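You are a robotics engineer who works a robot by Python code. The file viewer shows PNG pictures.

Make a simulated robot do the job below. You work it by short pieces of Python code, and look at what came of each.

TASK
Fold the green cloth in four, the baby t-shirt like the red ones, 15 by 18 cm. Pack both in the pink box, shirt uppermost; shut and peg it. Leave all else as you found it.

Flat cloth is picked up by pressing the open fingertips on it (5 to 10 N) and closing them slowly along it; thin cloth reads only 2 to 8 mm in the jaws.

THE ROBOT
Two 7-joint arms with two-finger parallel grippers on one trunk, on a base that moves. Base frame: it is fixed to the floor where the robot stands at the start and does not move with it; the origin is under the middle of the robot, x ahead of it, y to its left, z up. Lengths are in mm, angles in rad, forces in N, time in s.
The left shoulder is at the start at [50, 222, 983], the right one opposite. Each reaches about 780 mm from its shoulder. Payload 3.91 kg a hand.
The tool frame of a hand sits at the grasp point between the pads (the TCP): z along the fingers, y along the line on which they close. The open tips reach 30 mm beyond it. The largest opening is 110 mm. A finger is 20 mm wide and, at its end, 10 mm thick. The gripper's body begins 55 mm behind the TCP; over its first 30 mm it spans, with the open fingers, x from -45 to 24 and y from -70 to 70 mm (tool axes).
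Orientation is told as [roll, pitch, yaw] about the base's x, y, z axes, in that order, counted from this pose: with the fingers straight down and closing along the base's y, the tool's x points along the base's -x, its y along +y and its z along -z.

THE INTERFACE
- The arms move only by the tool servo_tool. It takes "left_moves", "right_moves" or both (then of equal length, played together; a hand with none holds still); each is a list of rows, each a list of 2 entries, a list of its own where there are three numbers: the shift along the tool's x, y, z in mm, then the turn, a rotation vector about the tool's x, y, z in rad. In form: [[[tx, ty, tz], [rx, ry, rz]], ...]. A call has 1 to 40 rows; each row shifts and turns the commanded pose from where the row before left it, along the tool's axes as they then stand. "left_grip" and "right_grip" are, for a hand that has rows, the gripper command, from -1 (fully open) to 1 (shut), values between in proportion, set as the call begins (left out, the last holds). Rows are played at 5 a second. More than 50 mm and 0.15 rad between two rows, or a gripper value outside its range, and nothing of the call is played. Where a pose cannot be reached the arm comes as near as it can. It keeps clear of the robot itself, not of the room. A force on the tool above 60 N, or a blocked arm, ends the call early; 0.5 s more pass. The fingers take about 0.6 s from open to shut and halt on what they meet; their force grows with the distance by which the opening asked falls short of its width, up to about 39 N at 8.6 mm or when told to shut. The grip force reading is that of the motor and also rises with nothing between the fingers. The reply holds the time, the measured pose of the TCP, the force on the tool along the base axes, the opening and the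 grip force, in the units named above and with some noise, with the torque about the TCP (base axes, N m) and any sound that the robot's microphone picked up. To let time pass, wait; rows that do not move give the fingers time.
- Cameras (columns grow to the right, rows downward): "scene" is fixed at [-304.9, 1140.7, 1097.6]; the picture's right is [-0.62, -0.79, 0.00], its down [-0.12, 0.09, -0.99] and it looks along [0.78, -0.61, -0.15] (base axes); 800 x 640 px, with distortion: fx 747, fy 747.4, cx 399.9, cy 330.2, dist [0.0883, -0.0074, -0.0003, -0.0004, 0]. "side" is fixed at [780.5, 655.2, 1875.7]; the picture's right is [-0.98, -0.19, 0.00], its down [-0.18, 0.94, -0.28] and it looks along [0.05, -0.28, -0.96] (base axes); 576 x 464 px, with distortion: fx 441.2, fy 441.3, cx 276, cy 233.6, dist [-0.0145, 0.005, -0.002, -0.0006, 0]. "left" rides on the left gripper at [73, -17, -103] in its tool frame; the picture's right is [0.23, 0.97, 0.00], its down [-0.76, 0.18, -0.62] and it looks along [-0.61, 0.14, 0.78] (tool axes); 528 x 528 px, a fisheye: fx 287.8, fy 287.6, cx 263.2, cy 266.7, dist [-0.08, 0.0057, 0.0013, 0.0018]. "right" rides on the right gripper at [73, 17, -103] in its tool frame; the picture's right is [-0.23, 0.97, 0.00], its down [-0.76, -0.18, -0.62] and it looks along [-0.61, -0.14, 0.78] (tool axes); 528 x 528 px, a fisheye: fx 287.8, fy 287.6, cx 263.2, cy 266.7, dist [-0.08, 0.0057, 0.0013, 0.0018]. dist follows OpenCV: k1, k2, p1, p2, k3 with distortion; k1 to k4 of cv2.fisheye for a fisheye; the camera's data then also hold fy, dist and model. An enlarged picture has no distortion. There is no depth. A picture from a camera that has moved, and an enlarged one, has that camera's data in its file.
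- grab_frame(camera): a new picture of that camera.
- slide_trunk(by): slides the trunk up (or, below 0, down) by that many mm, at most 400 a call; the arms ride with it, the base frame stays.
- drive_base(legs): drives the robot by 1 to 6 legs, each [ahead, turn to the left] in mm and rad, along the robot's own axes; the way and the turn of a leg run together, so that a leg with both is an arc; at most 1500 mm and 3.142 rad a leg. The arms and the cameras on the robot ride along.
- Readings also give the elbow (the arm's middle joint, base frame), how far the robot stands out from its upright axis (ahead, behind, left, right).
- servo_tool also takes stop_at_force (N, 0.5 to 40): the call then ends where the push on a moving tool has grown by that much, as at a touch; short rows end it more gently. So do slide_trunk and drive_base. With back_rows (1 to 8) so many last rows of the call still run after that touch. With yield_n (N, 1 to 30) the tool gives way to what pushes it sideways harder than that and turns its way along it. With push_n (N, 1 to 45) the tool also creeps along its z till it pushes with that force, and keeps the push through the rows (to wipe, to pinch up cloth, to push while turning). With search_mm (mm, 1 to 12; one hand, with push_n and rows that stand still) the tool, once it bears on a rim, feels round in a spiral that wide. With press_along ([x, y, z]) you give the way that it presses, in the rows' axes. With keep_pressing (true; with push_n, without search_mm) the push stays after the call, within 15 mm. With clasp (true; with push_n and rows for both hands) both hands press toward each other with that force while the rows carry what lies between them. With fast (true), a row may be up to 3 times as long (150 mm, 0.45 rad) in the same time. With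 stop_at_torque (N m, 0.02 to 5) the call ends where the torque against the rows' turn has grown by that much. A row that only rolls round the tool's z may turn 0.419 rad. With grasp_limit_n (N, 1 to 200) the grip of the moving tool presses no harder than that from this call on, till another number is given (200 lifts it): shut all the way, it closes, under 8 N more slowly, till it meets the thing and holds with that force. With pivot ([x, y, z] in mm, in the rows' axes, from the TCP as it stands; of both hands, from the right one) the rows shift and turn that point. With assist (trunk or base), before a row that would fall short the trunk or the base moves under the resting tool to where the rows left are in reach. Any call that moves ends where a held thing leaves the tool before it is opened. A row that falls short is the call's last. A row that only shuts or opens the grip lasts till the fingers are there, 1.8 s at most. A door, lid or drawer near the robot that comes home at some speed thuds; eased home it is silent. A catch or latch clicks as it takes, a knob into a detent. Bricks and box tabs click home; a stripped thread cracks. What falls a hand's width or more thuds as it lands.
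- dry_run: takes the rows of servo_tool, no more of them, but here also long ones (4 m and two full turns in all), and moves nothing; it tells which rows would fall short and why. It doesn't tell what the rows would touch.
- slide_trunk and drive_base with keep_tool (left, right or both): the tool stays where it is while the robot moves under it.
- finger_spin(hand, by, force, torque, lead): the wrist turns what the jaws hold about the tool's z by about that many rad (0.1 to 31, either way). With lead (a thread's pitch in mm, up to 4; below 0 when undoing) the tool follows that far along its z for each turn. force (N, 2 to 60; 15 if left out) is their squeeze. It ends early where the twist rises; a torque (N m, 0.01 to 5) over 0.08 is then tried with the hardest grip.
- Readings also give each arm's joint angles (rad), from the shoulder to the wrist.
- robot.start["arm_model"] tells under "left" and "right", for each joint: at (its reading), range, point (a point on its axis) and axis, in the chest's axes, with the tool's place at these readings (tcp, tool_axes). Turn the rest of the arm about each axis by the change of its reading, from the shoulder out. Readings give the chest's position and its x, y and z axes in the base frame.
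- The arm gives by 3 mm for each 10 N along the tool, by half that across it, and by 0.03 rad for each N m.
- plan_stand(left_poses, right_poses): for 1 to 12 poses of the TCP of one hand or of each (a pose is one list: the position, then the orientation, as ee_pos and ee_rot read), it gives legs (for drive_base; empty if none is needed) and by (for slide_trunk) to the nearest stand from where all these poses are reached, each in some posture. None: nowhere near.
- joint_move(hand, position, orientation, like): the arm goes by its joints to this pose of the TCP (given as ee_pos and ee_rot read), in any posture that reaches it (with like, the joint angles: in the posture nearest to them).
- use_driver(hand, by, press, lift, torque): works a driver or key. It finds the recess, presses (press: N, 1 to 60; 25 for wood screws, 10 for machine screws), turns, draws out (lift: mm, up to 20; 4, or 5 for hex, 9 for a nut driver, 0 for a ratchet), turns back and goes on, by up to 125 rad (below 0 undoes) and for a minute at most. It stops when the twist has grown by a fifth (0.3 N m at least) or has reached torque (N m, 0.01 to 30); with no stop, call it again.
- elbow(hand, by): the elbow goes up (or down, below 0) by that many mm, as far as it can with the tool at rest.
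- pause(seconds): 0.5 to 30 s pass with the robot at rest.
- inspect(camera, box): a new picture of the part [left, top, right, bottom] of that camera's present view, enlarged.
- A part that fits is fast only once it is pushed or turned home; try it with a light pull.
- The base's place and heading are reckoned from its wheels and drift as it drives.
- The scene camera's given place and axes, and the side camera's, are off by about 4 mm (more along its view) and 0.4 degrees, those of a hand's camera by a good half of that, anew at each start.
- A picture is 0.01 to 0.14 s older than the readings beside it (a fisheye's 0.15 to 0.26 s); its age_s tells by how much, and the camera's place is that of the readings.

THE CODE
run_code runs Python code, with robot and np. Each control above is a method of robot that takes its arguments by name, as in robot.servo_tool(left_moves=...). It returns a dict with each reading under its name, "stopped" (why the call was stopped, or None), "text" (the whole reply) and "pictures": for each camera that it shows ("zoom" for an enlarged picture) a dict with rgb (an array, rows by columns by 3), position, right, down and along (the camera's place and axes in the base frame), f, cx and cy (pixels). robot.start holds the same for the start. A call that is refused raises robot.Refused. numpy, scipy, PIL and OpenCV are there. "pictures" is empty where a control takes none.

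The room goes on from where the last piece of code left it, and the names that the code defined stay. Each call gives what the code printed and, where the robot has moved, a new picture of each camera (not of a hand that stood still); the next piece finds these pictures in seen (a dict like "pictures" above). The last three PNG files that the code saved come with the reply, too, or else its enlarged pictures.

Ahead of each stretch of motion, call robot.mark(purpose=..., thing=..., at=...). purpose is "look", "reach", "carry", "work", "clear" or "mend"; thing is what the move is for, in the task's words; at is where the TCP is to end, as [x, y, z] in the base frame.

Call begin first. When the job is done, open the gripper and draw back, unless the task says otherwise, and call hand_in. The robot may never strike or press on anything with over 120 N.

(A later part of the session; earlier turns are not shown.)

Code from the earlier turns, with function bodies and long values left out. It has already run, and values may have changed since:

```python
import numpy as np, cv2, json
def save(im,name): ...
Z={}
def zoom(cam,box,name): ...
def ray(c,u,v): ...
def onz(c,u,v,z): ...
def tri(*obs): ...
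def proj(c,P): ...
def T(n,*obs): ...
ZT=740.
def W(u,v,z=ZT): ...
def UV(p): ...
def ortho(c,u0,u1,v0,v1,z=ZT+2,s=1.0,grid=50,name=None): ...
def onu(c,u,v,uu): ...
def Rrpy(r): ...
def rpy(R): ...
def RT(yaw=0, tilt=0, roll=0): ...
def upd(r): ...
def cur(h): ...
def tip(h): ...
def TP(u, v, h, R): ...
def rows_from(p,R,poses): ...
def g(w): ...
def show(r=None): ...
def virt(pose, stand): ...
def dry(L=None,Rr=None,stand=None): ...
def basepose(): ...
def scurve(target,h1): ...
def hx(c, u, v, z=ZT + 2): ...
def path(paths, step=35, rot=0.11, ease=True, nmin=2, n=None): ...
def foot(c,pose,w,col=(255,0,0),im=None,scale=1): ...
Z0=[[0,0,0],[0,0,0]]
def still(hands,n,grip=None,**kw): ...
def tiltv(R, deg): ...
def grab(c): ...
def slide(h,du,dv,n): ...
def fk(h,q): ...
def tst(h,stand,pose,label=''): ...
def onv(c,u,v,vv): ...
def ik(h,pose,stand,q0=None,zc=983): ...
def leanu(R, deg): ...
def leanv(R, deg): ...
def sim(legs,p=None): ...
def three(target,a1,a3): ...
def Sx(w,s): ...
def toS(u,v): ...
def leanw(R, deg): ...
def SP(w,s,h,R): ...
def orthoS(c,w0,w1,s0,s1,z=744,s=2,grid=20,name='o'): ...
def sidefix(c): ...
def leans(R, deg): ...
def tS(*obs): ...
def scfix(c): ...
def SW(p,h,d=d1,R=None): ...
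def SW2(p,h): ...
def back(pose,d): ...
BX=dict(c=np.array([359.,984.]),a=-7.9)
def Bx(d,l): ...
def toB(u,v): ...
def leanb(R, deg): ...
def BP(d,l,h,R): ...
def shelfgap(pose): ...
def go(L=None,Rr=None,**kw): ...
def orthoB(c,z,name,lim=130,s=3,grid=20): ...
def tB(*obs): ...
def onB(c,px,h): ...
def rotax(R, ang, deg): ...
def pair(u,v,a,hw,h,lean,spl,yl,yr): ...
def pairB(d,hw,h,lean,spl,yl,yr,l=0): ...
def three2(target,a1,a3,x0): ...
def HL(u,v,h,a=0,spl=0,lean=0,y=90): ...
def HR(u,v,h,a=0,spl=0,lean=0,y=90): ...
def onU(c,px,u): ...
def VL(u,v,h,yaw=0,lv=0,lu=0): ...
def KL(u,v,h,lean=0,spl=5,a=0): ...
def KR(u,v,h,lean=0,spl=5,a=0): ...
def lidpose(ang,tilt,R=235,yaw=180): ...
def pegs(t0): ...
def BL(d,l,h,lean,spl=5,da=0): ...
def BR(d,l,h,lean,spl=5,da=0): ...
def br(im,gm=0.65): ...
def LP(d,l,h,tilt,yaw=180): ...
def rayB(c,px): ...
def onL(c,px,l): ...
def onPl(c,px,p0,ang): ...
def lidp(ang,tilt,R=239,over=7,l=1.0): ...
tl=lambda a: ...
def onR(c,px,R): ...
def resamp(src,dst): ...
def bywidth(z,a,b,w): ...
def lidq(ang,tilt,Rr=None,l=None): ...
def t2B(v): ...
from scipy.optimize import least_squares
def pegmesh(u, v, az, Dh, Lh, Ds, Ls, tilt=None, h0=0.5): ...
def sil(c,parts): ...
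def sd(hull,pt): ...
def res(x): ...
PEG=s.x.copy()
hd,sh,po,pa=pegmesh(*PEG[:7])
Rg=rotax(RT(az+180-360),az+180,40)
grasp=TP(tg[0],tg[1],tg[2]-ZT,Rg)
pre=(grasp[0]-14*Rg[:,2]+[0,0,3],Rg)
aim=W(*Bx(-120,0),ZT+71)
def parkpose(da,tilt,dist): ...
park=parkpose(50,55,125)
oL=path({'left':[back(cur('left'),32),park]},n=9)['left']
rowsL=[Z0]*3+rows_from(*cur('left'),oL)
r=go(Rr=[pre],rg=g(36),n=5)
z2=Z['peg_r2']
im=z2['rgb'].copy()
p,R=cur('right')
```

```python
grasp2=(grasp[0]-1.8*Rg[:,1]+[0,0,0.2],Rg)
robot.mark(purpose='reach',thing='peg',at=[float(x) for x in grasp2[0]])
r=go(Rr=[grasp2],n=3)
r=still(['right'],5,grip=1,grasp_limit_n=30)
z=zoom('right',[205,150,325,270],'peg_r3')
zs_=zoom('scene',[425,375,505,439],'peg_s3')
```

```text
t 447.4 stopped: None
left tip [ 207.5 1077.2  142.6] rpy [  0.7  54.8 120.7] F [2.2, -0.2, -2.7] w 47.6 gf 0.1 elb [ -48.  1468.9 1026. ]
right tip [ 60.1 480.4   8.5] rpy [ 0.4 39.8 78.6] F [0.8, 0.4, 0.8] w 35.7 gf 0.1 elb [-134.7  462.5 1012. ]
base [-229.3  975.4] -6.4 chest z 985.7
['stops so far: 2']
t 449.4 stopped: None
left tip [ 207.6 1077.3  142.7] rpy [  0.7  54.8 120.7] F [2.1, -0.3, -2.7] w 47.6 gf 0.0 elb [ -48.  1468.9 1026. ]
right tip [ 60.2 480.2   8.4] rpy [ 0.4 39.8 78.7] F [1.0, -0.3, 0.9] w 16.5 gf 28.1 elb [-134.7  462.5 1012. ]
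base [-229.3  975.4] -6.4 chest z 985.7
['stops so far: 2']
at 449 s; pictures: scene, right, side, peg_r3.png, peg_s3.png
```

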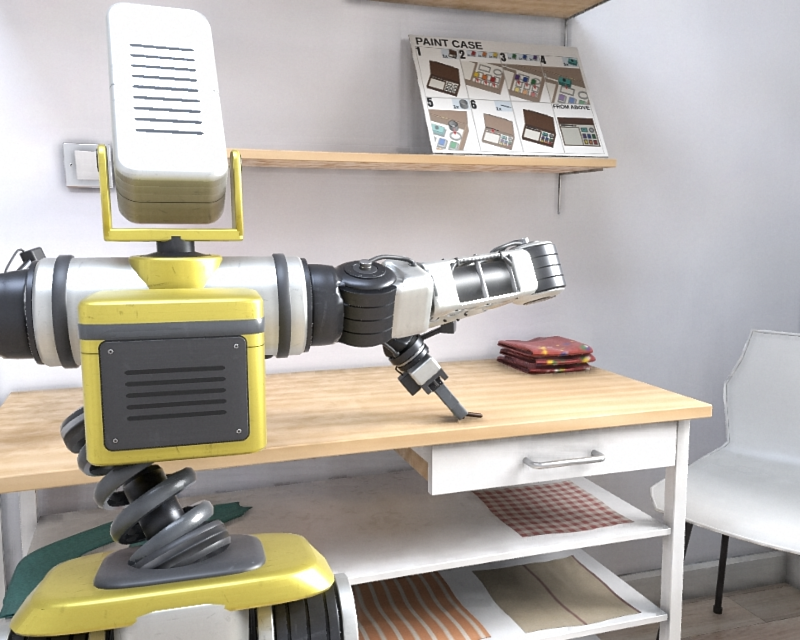

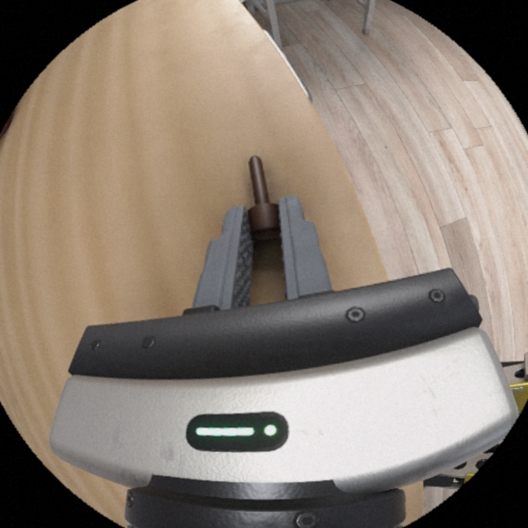

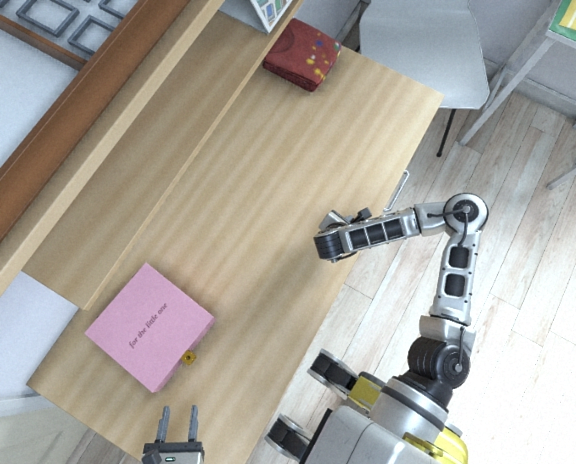

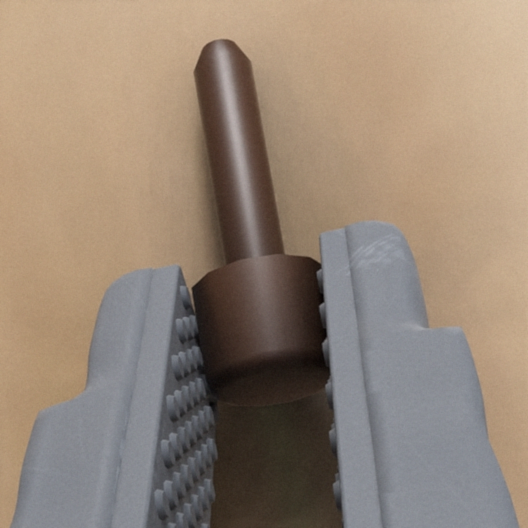

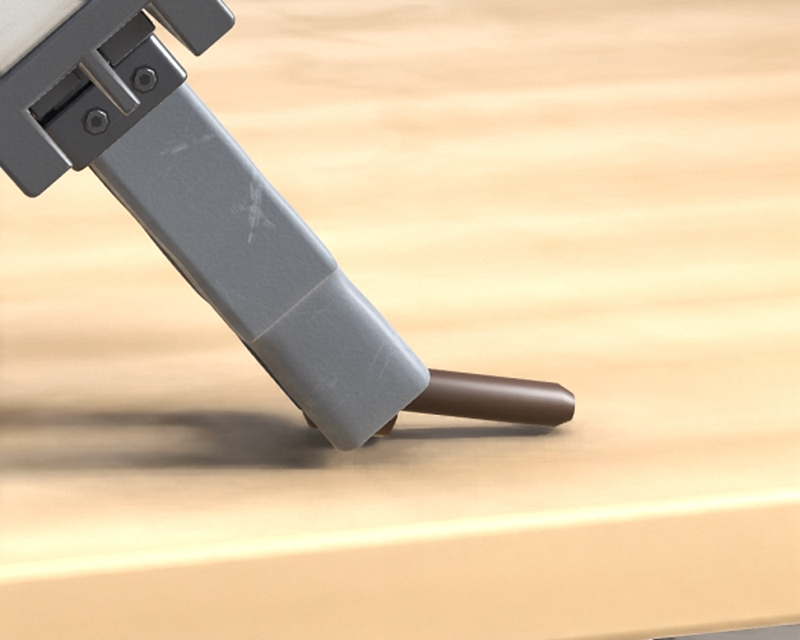

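```python
z3=Z['peg_r3']; p,R=cur('right')
DH,LH,DS,LS=PEG[3:7]
def pegT(o,a):
    a=a/np.linalg.norm(a); e1=np.cross(a,[0.3,0.9,0.1]); e1/=np.linalg.norm(e1); e2=np.cross(a,e1)
    t=np.linspace(0,2*np.pi,48)[:,None]; C=np.cos(t)*e1+np.sin(t)*e2
    return np.vstack([o+DH/2*C,o-(LH-1.2)*a+DH/2*C,o-LH*a+(DH/2-1.2)*C]),np.vstack([o+DS/2*C,o+(LS-3)*a+DS/2*C,o+LS*a+(DS/2-1.8)*C])
o_t=R.T@(W(*po)-p); a_t=R.T@(W(*(po+pa))-W(*po)); print('prior',o_t,a_t,np.degrees(np.arctan2(a_t[0],a_t[2])))
hr3=[(192,288),(197,325),(203,360),(225,398),(262,405),(300,400),(317,262),(300,256),(275,254),(215,270)]
sr3=[(195,72),(203,130),(212,190),(222,255),(283,250),(273,190),(262,120),(252,65),(234,42),(220,39),(205,46)]
def unpack(x): return x[:3],np.array([np.sin(x[3])*np.cos(x[4]),np.sin(x[4]),np.cos(x[3])*np.cos(x[4])])
xp=np.r_[o_t,np.arctan2(a_t[0],a_t[2])+np.radians(0.7),0]
def res3(x):
    o,a=unpack(x); H,S=sil(z3,pegT(p+R@o,R@a))
    return np.r_[[sd(H,q) for q in hr3],[sd(S,q) for q in sr3],(x[3]-xp[3])/0.01,(x[0]-xp[0])/0.7,(x[2]-xp[2])/0.7]
J=lambda f,dd:(lambda x:np.stack([(f(x+d)-f(x-d))/(2*d.sum()) for d in np.diag(dd)],1))
s=least_squares(res3,xp,jac=J(res3,[.1,.1,.1,.003,.003]),x_scale=[1,1,1,.02,.02]); print(s.x,np.degrees(s.x[3:]),np.sqrt(np.mean(s.fun**2)))
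o_t,a_t=unpack(s.x); tip_t=o_t+LS*a_t; print('o',o_t,'tip',tip_t)
zh=Z['hasp1']; z7=Z['zl7']
for nm,a,b in [('hole',(244,271),(269,232)),('fl',(182,312),(260,343)),('fr',(294,332),(392,251)),('br',(306,228),(273,123)),('eye fr',(277,353),(366,323))]:
    print(nm,*tB((z7,*a),(zh,*b)))
for h in (70,71,72): print(h,onB(zh,(269,232),h),[onB(zh,q,h) for q in [(133,209),(273,123),(392,251),(260,343)]])
```

```text
prior [ 3.6  1.4 31.9] [0.7 0.  0.8] 41.13792810141733
[ 4.3  2.  32.9  0.7 -0. ] [42.1 -0.2] 1.2578733834781972
o [ 4.3  2.  32.9] tip [26.9  1.8 58. ]
hole [-118.2   -0.4   71.7] [0.8, 0.8]
fl [-130.1   11.7   70.2] [0.8, 0.8]
fr [-130.3  -13.5   71.3] [0.7, 0.7]
br [-104.4  -13.5   71.3] [0.5, 0.5]
eye fr [-130.5  -13.4   55.1] [0.7, 0.7]
70 [-116.5   -1.7] [array([-102.8,   11.9]), array([-103.2,  -14.6]), array([-128.9,  -14.6]), array([-129.1,   11.5])]
71 [-117.    -1.1] [array([-103.4,   12.6]), array([-103.7,  -13.9]), array([-129.3,  -13.9]), array([-129.5,   12.1])]
72 [-117.4   -0.4] [array([-103.9,   13.2]), array([-104.2,  -13.2]), array([-129.7,  -13.1]), array([-129.9,   12.7])]
at 449 s; pictures: none, as the robot has not moved
```

```python
th=np.degrees(s.x[3]); yw=BX['a']+90
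Ri=rotax(RT(yw-360),yw,-th); print(Ri@a_t)
tipT=np.array([tip_t[0],0,tip_t[2]])
def pegpose(d,l,h,Rm=None):
    Rm=Ri if Rm is None else Rm
    return W(*Bx(d,l),ZT+h)-Rm@tipT,Rm
hover=pegpose(-118,-0.5,84)
p,R=cur('right')
w1=(p+[0,0,45]+ (W(68,500,0)-W(60,480,0)),rotax(RT(-281),79,36))
w2=TP(160,740,165,rotax(RT(-280),80,-5))
w3=pegpose(-124,-25,112,rotax(RT(yw-360),yw,-th+4))
ok=go(Rr=[w1,w2,w3,hover],test=True,step=38)
if ok:
    robot.mark(purpose='carry',thing='peg',at=[float(x) for x in hover[0]])
    r=go(Rr=[w1,w2,w3,hover],step=38)
    zoom('right',[205,130,325,250],'ins_r1'); zoom('left',[215,95,315,195],'ins_l1')
```

```text
[ 0. -0. -1.]
20 rows: every row is in reach
t 453.8 stopped: None
left tip [ 207.5 1077.2  142.8] rpy [  0.7  54.8 120.7] F [2.1, 0.4, -2.9] w 47.6 gf 0.1 elb [ -48.  1468.9 1025. ]
right tip [262.6 989.5 120.5] rpy [ -0.1 -41.8  80.3] F [-1.7, -0.6, 3.2] w 16.5 gf 28.4 elb [  60.8  617.2 1016. ]
base [-229.3  975.4] -6.4 chest z 985.1
['stops so far: 2']
at 454 s; pictures: scene, right, side, ins_r1.png, ins_l1.png
```

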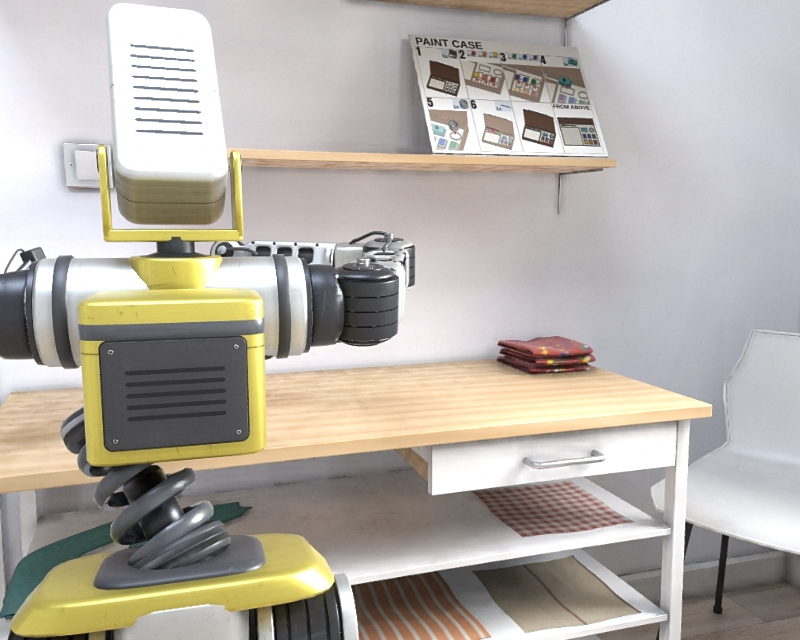

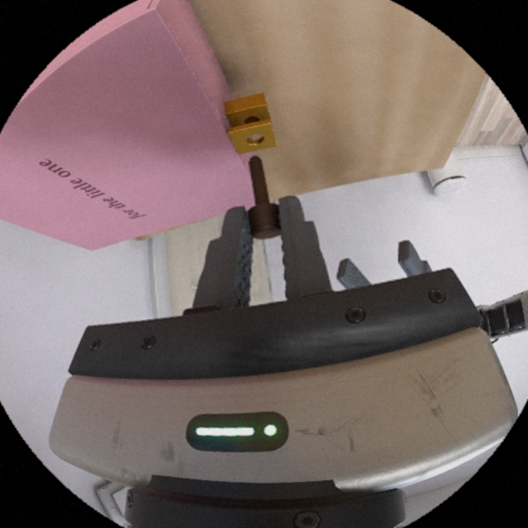

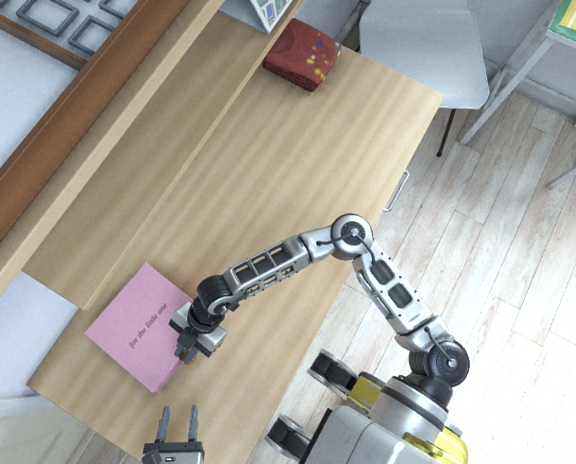

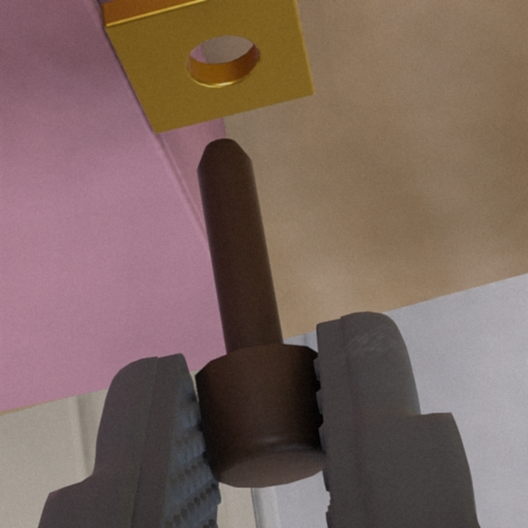

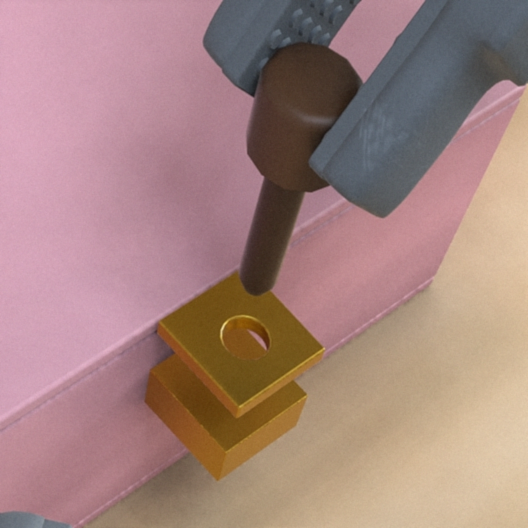

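```python
zr=zoom('right',[225,95,295,185],'ins_r2'); zl=zoom('left',[235,120,295,180],'ins_l2')
print(zr['rgb'].shape,zl['rgb'].shape)
r1,l1=Z['ins_r1'],Z['ins_l1']
def plane(c,a,b):
    A,d1=rayB(c,a);A,d2=rayB(c,b); n=np.cross(d1,d2); return A,n/np.linalg.norm(n)
def offs(obs,hh=71.5):
    M=[];y=[];N=[]
    for c,a,b,hole in obs:
        A,n=plane(c,a,b); Hh=np.r_[onB(c,hole,hh),hh]
        M.append(n[:2]); y.append(n@(Hh-A)); N.append(n); print('n',n.round(3).tolist(),'hole',Hh,'off',round(n@(Hh-A),2))
    ax=np.cross(N[0],N[1]); ax/=ax[2]
    return np.linalg.solve(np.array(M),np.array(y)),np.degrees(ax[:2])
print(offs([(r1,(224.5,166.5),(254.5,346.5),(223.5,61)),(l1,(257.5,279),(284,186),(245,338))]))
print(tB((r1,223.5,61),(l1,245,338)),tB((r1,222,150),(l1,255.5,286)))
```

```text
(528, 528, 3) (528, 528, 3)
n [0.994, -0.108, 0.006] hole [-121.2   -5.1   71.5] off -2.23
n [-0.825, -0.564, -0.008] hole [-117.5   -0.7   71.5] off 0.86
(array([-2.1,  1.5]), array([-0.4, -0.3]))
(array([-119. ,   -1.7,   69.9]), [2.1, 2.1]) (array([-117.1,   -2.5,   83.8]), [1.8, 1.8])
at 454 s; pictures: ins_r2.png, ins_l2.png
```

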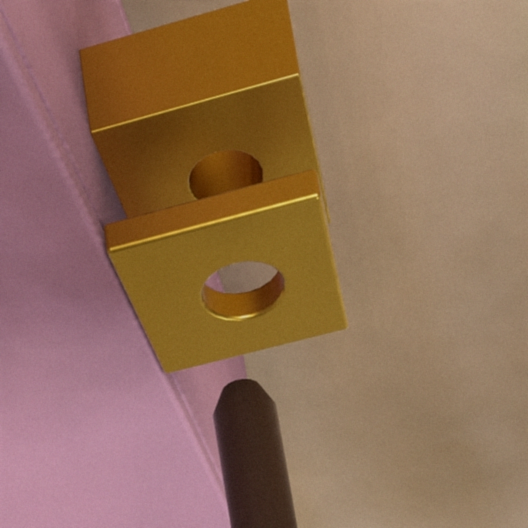

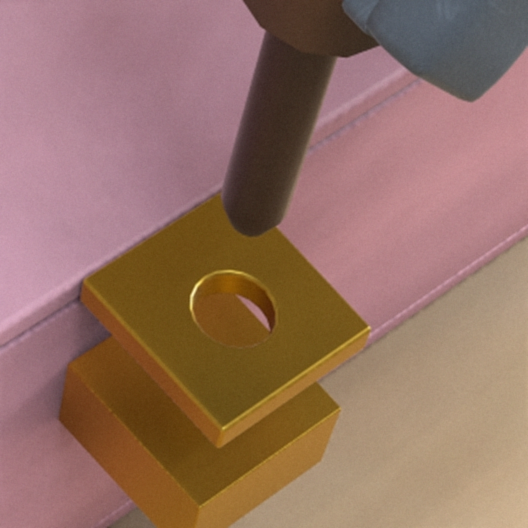

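```python
def dB(dd,dl,dh):
    return W(*Bx(dd,dl),dh)-W(*Bx(0,0),0)
p,R=cur('right'); pI=p.copy(); RI=R.copy()
robot.mark(purpose='work',thing='peg',at=[float(x) for x in p+dB(-2.1,1.2,-43.5)])
r=go(Rr=[(p+dB(-2.1,1.2,-7),R),(p+dB(-2.1,1.2,-20),R)],n=5,stop_at_force=8)
zr=zoom('right',[220,120,310,210],'ins_r3'); zl=zoom('left',[235,120,295,180],'ins_l3')
```

```text
t 455.8 stopped: None
left tip [ 207.6 1077.3  142.7] rpy [  0.7  54.8 120.7] F [2.2, 0.4, -3.2] w 47.6 gf 0.0 elb [ -48.  1468.9 1025. ]
right tip [260.  991.7 101.9] rpy [ -0.1 -41.7  80.3] F [-0.1, -1.2, 2.5] w 16.5 gf 28.1 elb [  60.8  617.2 1008. ]
base [-229.3  975.4] -6.4 chest z 985.1
['stops so far: 2']
at 456 s; pictures: scene, right, side, ins_r3.png, ins_l3.png
```

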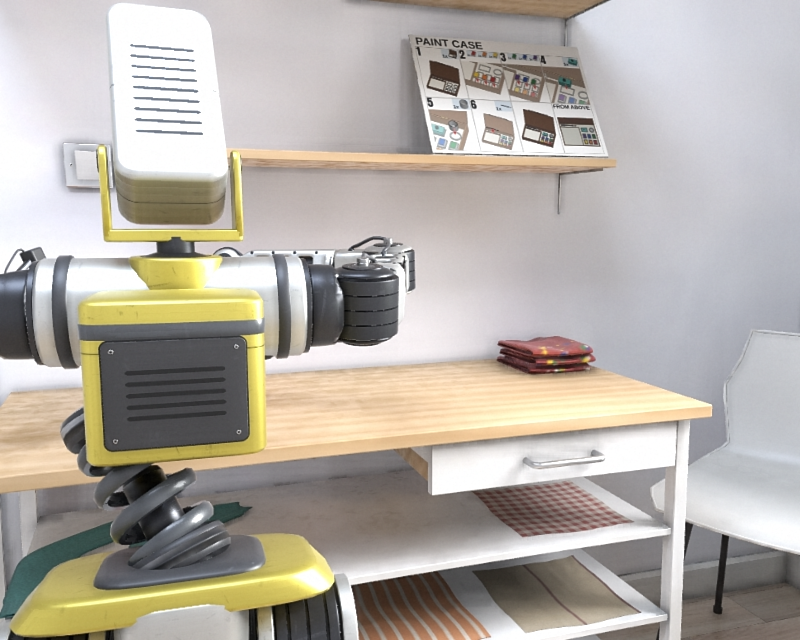

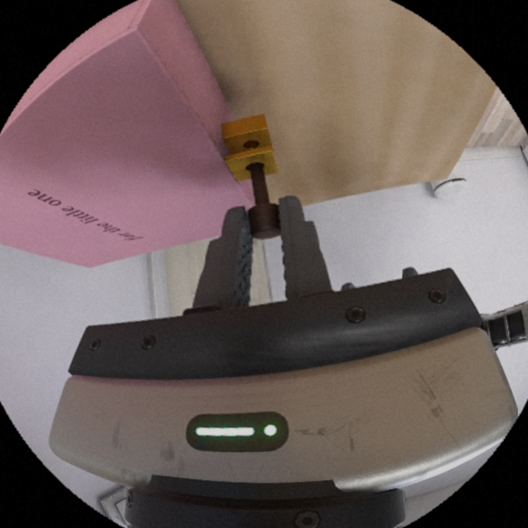

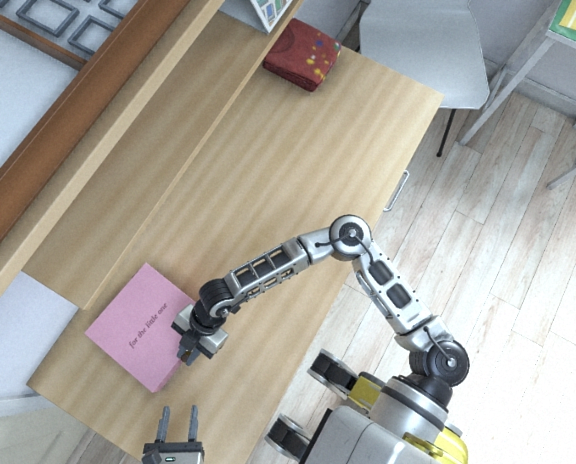

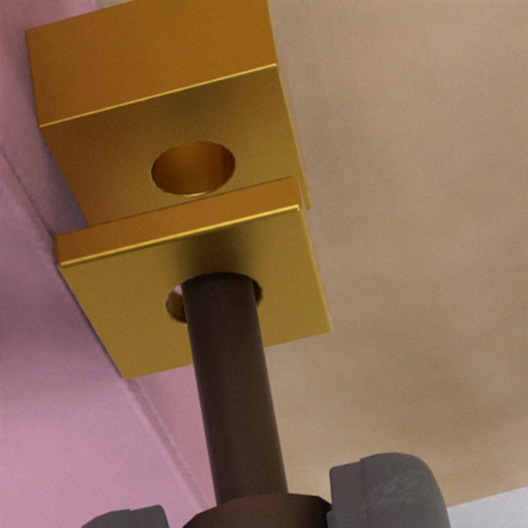

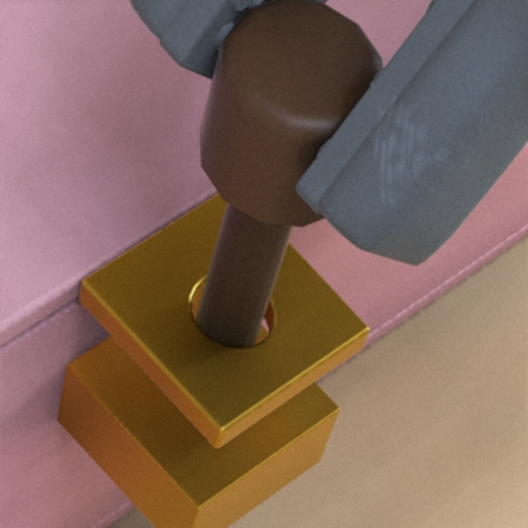

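```python
p,R=cur('right')
r=go(Rr=[(p+dB(0.6,-0.4,-5),R),(p+dB(0.6,-0.4,-25.5),R)],n=6,stop_at_force=8)
zr=zoom('right',[210,150,310,250],'ins_r4'); zl=zoom('left',[230,120,300,190],'ins_l4')
```

```text
t 457.3 stopped: None
left tip [ 207.4 1077.2  142.8] rpy [  0.7  54.8 120.7] F [2.1, 0.3, -3.0] w 47.6 gf 0.1 elb [ -48.  1468.9 1025. ]
right tip [260.5 990.7  77.3] rpy [ -0.1 -41.8  80.3] F [0.1, -1.2, 3.5] w 16.5 gf 28.4 elb [ 62.1 616.4 996. ]
base [-229.3  975.4] -6.4 chest z 985.1
['stops so far: 2']
at 457 s; pictures: scene, right, side, ins_r4.png, ins_l4.png
```

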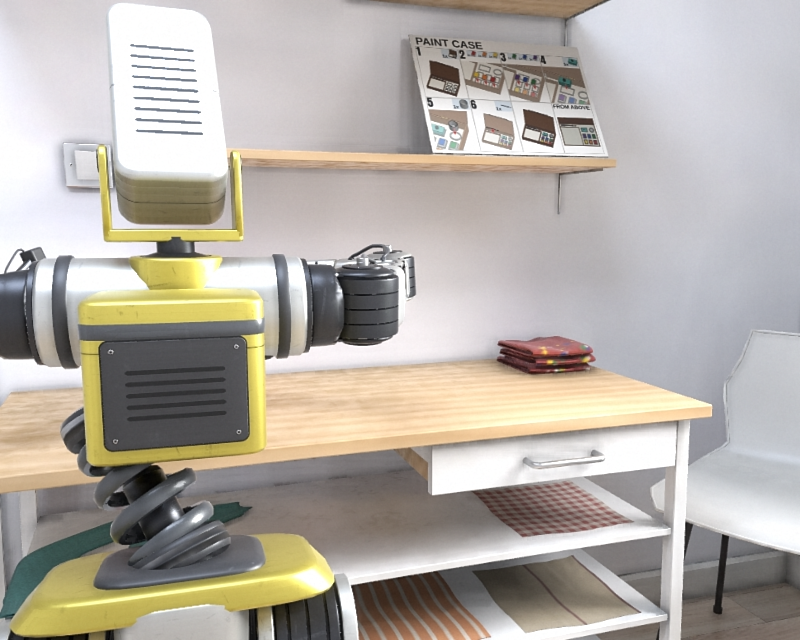

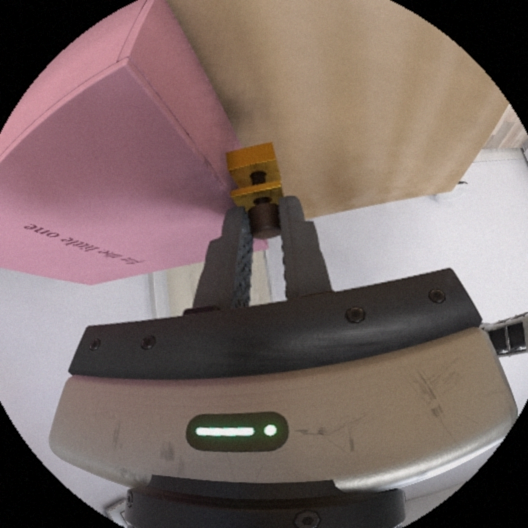

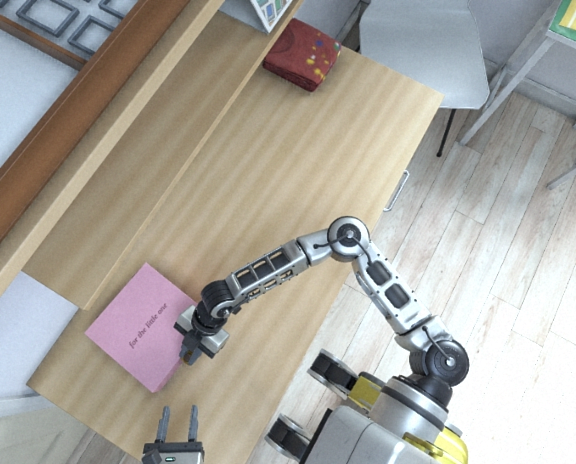

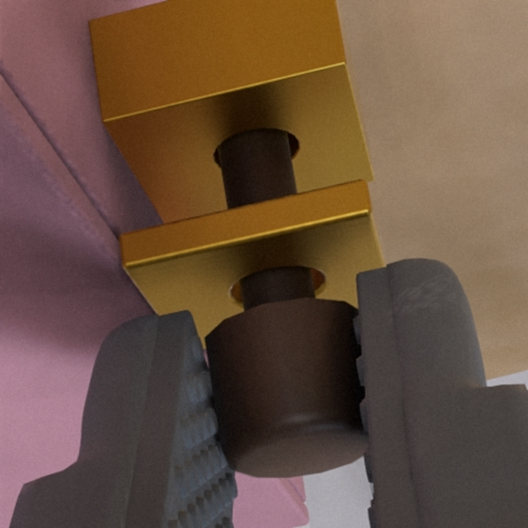

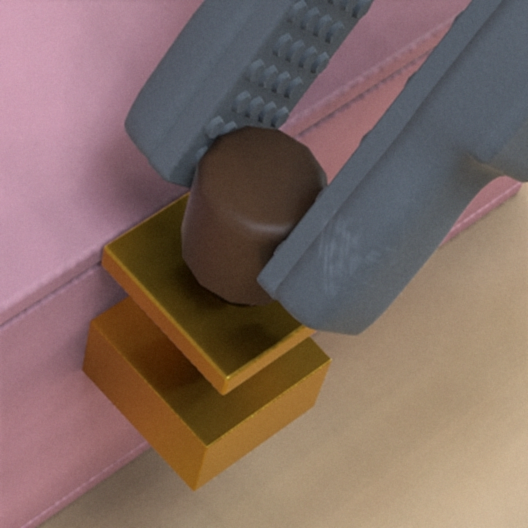

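```python
p,R=cur('right')
r=go(Rr=[(p+dB(0,0,-5),R)],n=3,stop_at_force=5)
zr=zoom('right',[210,150,310,250],'ins_r5')
```

```text
t 458.5 stopped: stopped in row 3 (right hand): the force on the tool changed by as much as was asked; the commanded pose now lies on the row's line, as far along as the tool got
left tip [ 207.5 1077.2  142.7] rpy [  0.7  54.8 120.7] F [1.9, 0.7, -2.1] w 47.6 gf 0.1 elb [ -48.  1468.9 1025. ]
right tip [260.5 990.6  77.4] rpy [ -0.2 -42.   80.4] F [0.4, -0.9, 3.2] w 16.5 gf 28.2 elb [ 61.4 615.3 995. ]
base [-229.3  975.4] -6.4 chest z 985.0
['stops so far: 2', "stopped in row 3 (right hand): the force on the tool changed by as much as was asked; the commanded pose now lies on the row's line, as far along as the tool got"]
at 458 s; pictures: scene, side, ins_r5.png
```

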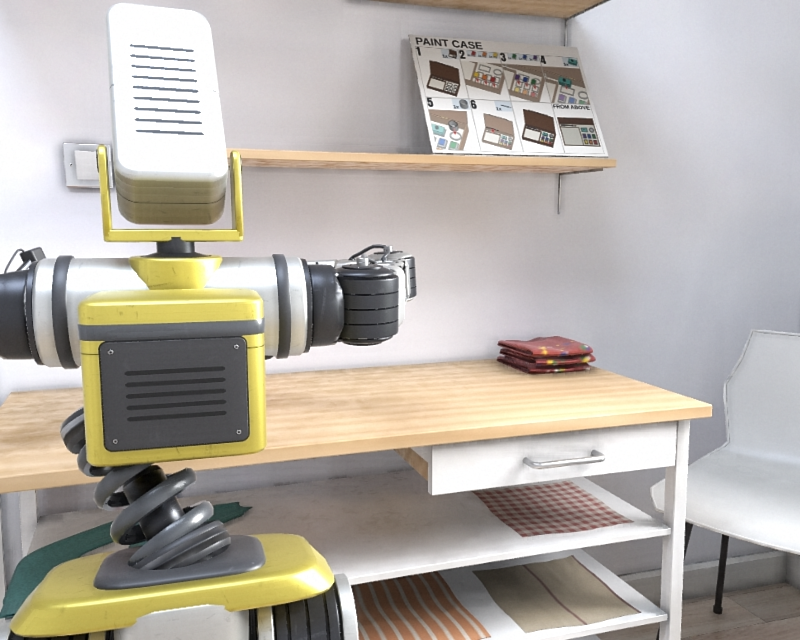

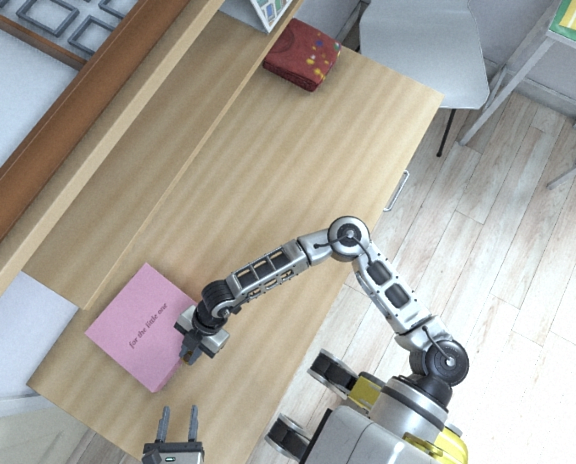

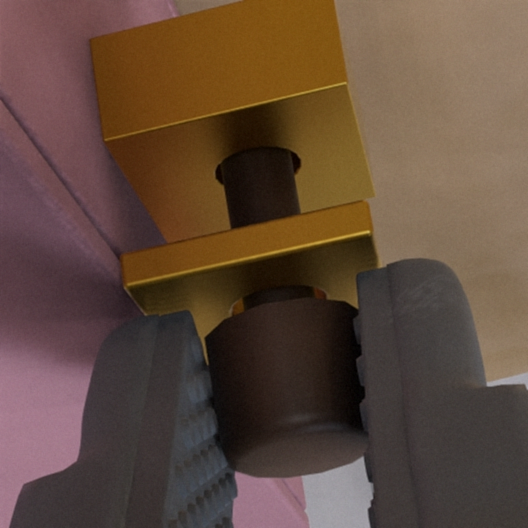

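```python
p,R=cur('right')
endp=(p-70*R[:,2]+[0,0,15],R)
o_=path({'right':[(p-14*R[:,2]+[0,0,6],R),endp]},n=5)['right']
rows=[Z0]*3+rows_from(p,R,o_)
print(robot.dry_run(right_moves=rows)['text'])
robot.mark(purpose='clear',thing='peg',at=[float(x) for x in endp[0]])
r=robot.servo_tool(right_moves=rows,right_grip=g(40)); show(r); print(r['text'][-300:])
zr=zoom('right',[205,85,305,185],'ins_r6'); zl=zoom('left',[230,120,300,190],'ins_l6')
```

```text
every row is in reach
t 460.8 stopped: None
left tip [ 207.6 1077.3  142.7] rpy [  0.7  54.8 120.7] F [2.0, 0.7, -2.2] w 47.6 gf 0.0 elb [ -48.  1468.9 1025. ]
right tip [252.  945.1 144.1] rpy [ -0.2 -42.   80.4] F [-0.4, -1.5, -0.1] w 40.3 gf 0.1 elb [  38.9  582.2 1023. ]
base [-229.3  975.4] -6.4 chest z 985.1
n about the tool's z of: [1.222, -5.585]
trunk travel left (down, up): [-227.0, 255.0]
robot x, y, heading: [536.6, 811.9, -0.441]
stands out: [540.0, 290.0, 580.0, 420.0]
chest position: [537.6, 813.8, 985.1]
chest axes: [[0.904, -0.4276, 0.0], [0.4276, 0.904, 0.0], [0.0, 0.0, 1.0]]
stops so far: 2
at 461 s; pictures: scene, right, side, ins_r6.png, ins_l6.png
```

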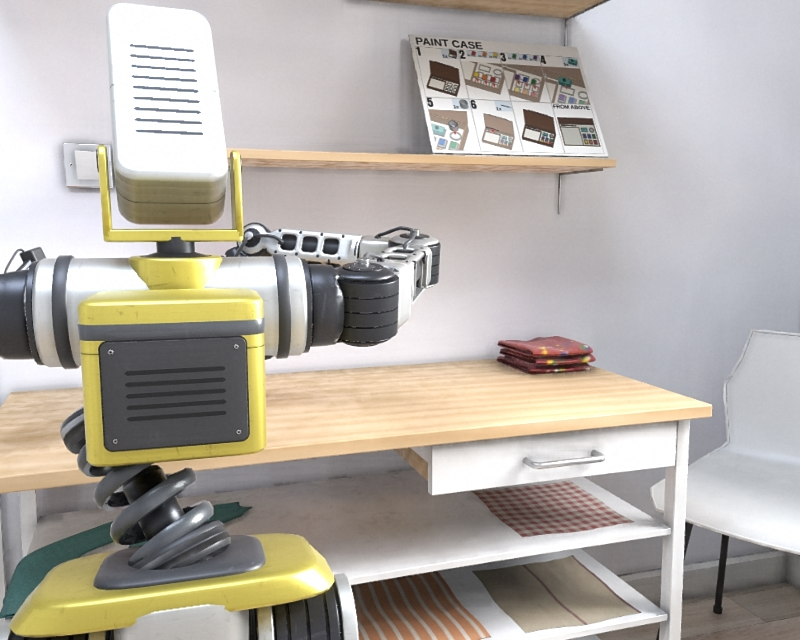

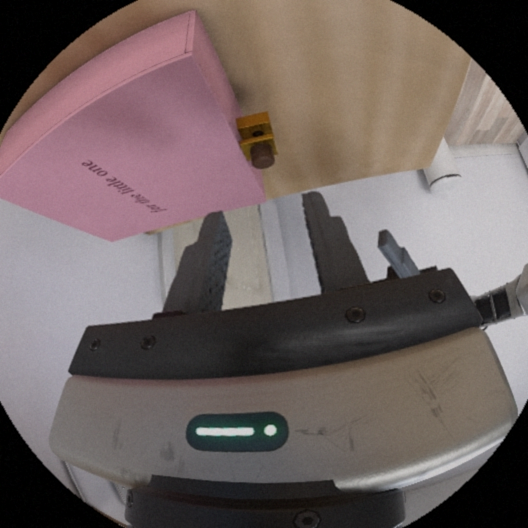

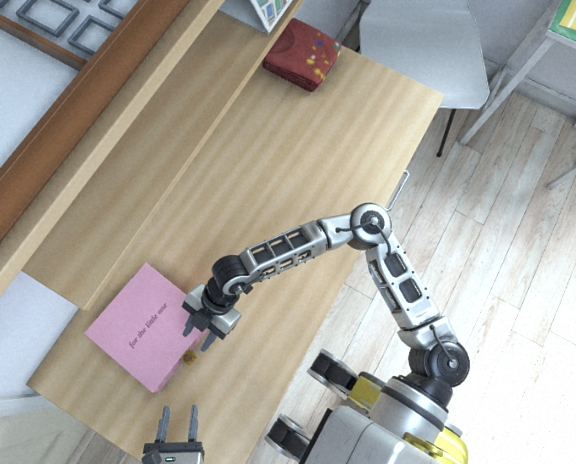

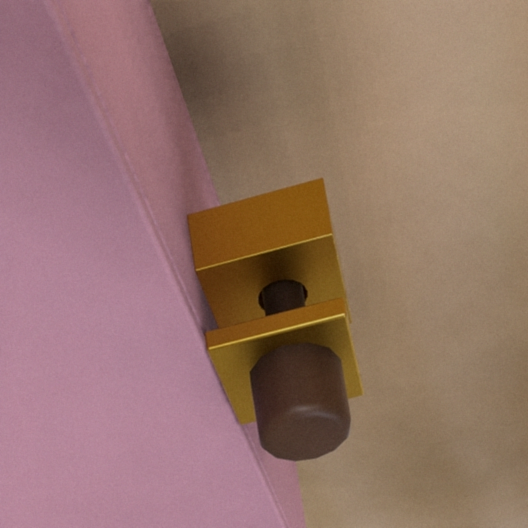

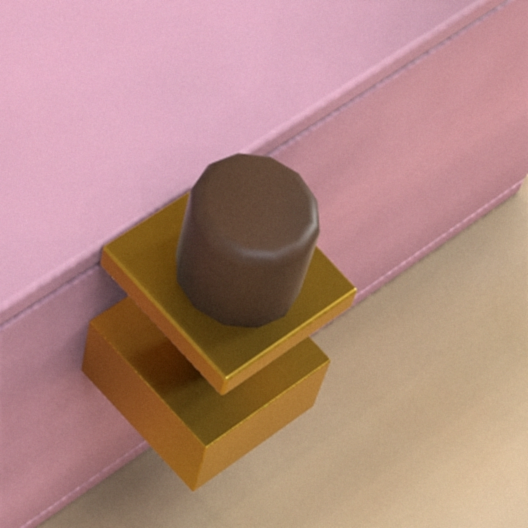

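```python
zl,zr=Z['ins_l6'],Z['ins_r6']
pts=[(178,268),(181,240),(191,190),(208,168),(240,154),(268,156),(295,171),(313,193),(320,220),(316,248),(300,298),(290,313),(272,323),(248,327),(222,323),(198,309),(182,290)]
def resL(x):
    o=W(*Bx(x[0],x[1]),ZT+x[2]); hd_,sh_=pegT(o,np.array([0,0,-1.])); H,=sil(zl,[hd_])
    return np.r_[[sd(H,q) for q in pts],(x[0]+117.2)/0.6,(x[1]+0.7)/0.6]
s2=least_squares(resL,[-117.2,-0.7,72],jac=J(resL,[.1,.1,.1])); print('head underside',s2.x,np.sqrt(np.mean(s2.fun**2)))
for h in (71.5,): print([onB(zl,q,h) for q in [(102,246),(356,290),(225,380)]])
im=zl['rgb'].copy()
for H in sil(zl,pegT(W(*Bx(-117.2,-0.7),ZT+71.5),np.array([0,0,-1.]))): cv2.polylines(im,[H.round().astype(np.int32)],True,(0,255,0),1)
save(im,'seat.png')
zoom('right',[230,105,290,175],'ins_r7')
st=robot.start['pictures']
save(np.hstack([st['side']['rgb'],grab('side')['rgb']]),'side_cmp.png')
```

```text
head underside [-119.     0.4   73.6] 1.5359236653220831
[array([-103.6,   12.5]), array([-129.8,  -13.5]), array([-129.8,   12.5])]
at 461 s; pictures: seat.png, ins_r7.png, side_cmp.png
```

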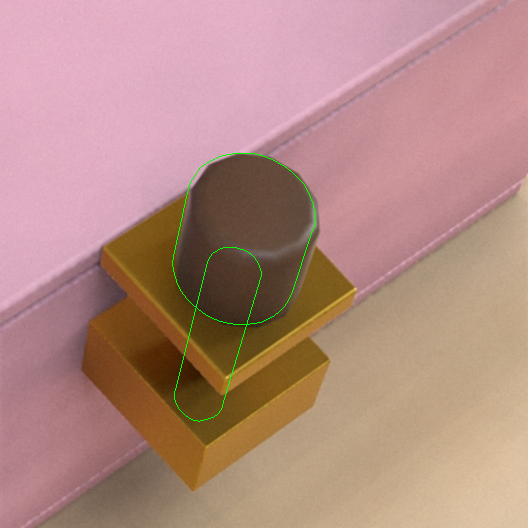

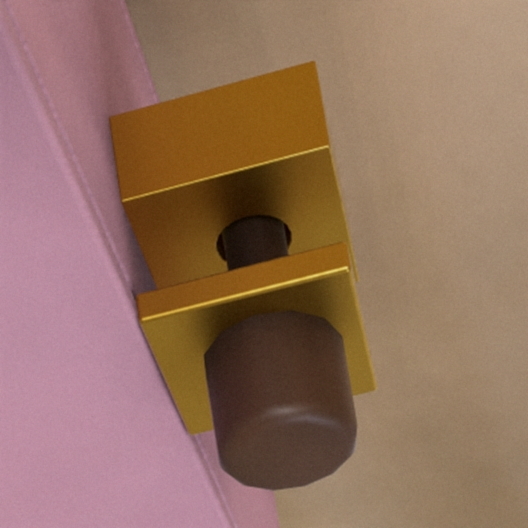

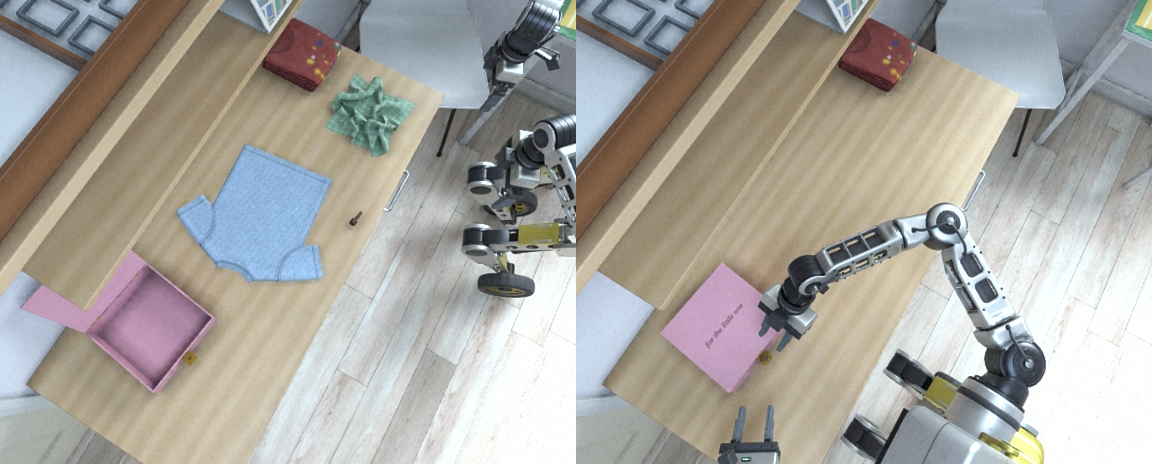

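```python
pR,RR_=cur('right'); pL,RL_=cur('left')
eR=(pR+dB(-35,-70,45),RR_); eL=(pL+dB(-10,40,25),RL_)
robot.mark(purpose='clear',thing='pink box',at=[float(x) for x in eR[0]])
r=go(L=[eL],Rr=[eR],lg=-1,rg=-1,n=5)
zoom('side',[60,240,260,420],'final_side')
```

```text
t 462.2 stopped: None
left tip [ 204.3 1117.8  167.6] rpy [  0.7  54.9 120.7] F [2.9, -1.2, -2.4] w 109.6 gf 0.0 elb [ -83.2 1482.2 1003. ]
right tip [206.3 882.1 189.2] rpy [ -0.4 -42.   80.4] F [0.0, -1.6, 1.1] w 109.6 gf 0.0 elb [ -11.6  529.  1035. ]
base [-229.3  975.4] -6.4 chest z 985.1
['stops so far: 2']
at 462 s; pictures: scene, right, left, side, final_side.png
```

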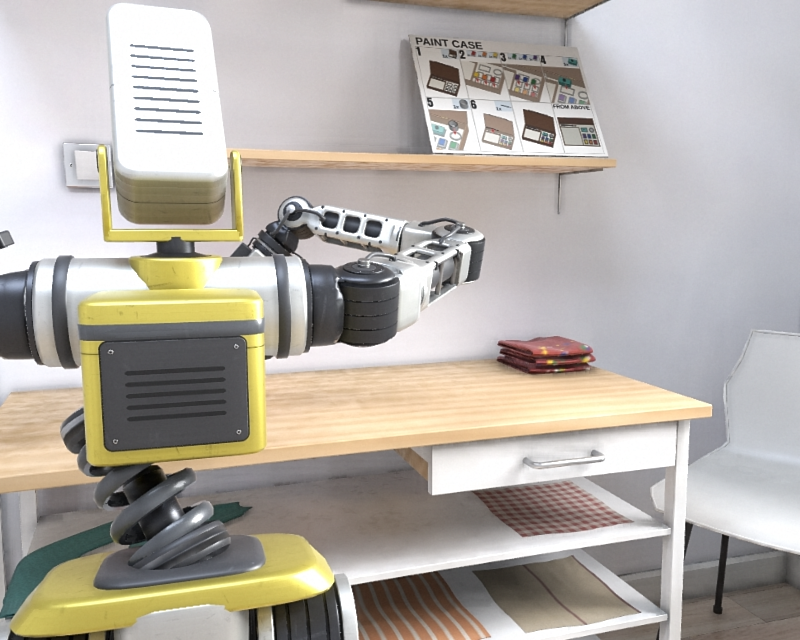

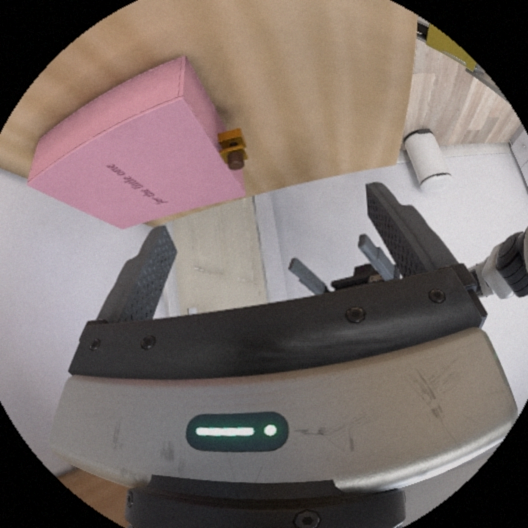

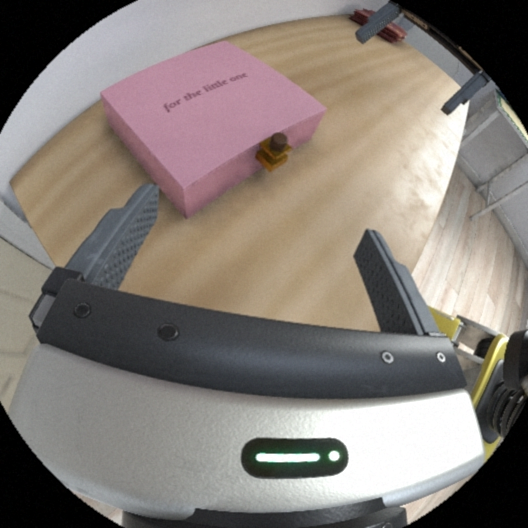

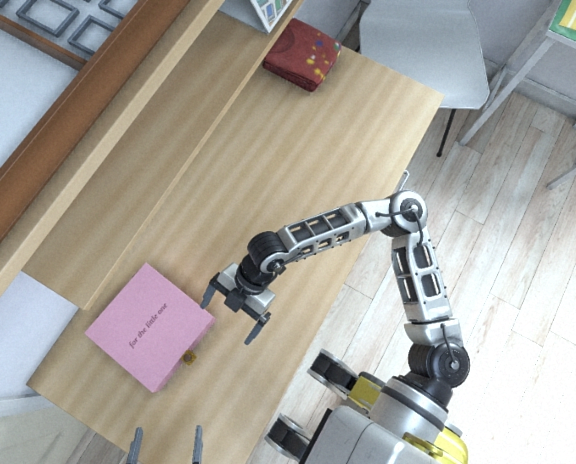

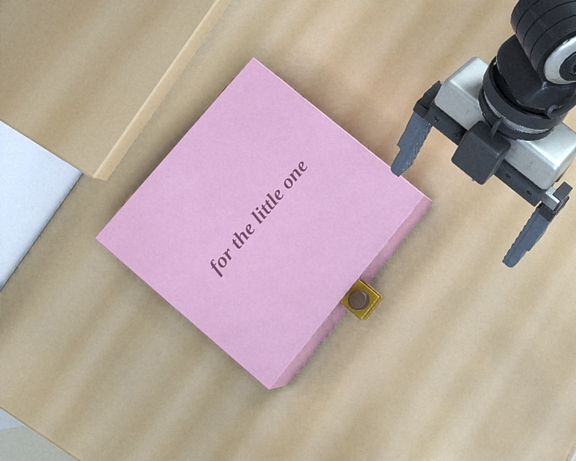

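Request:
hand_in()

```text
Handed in.
```

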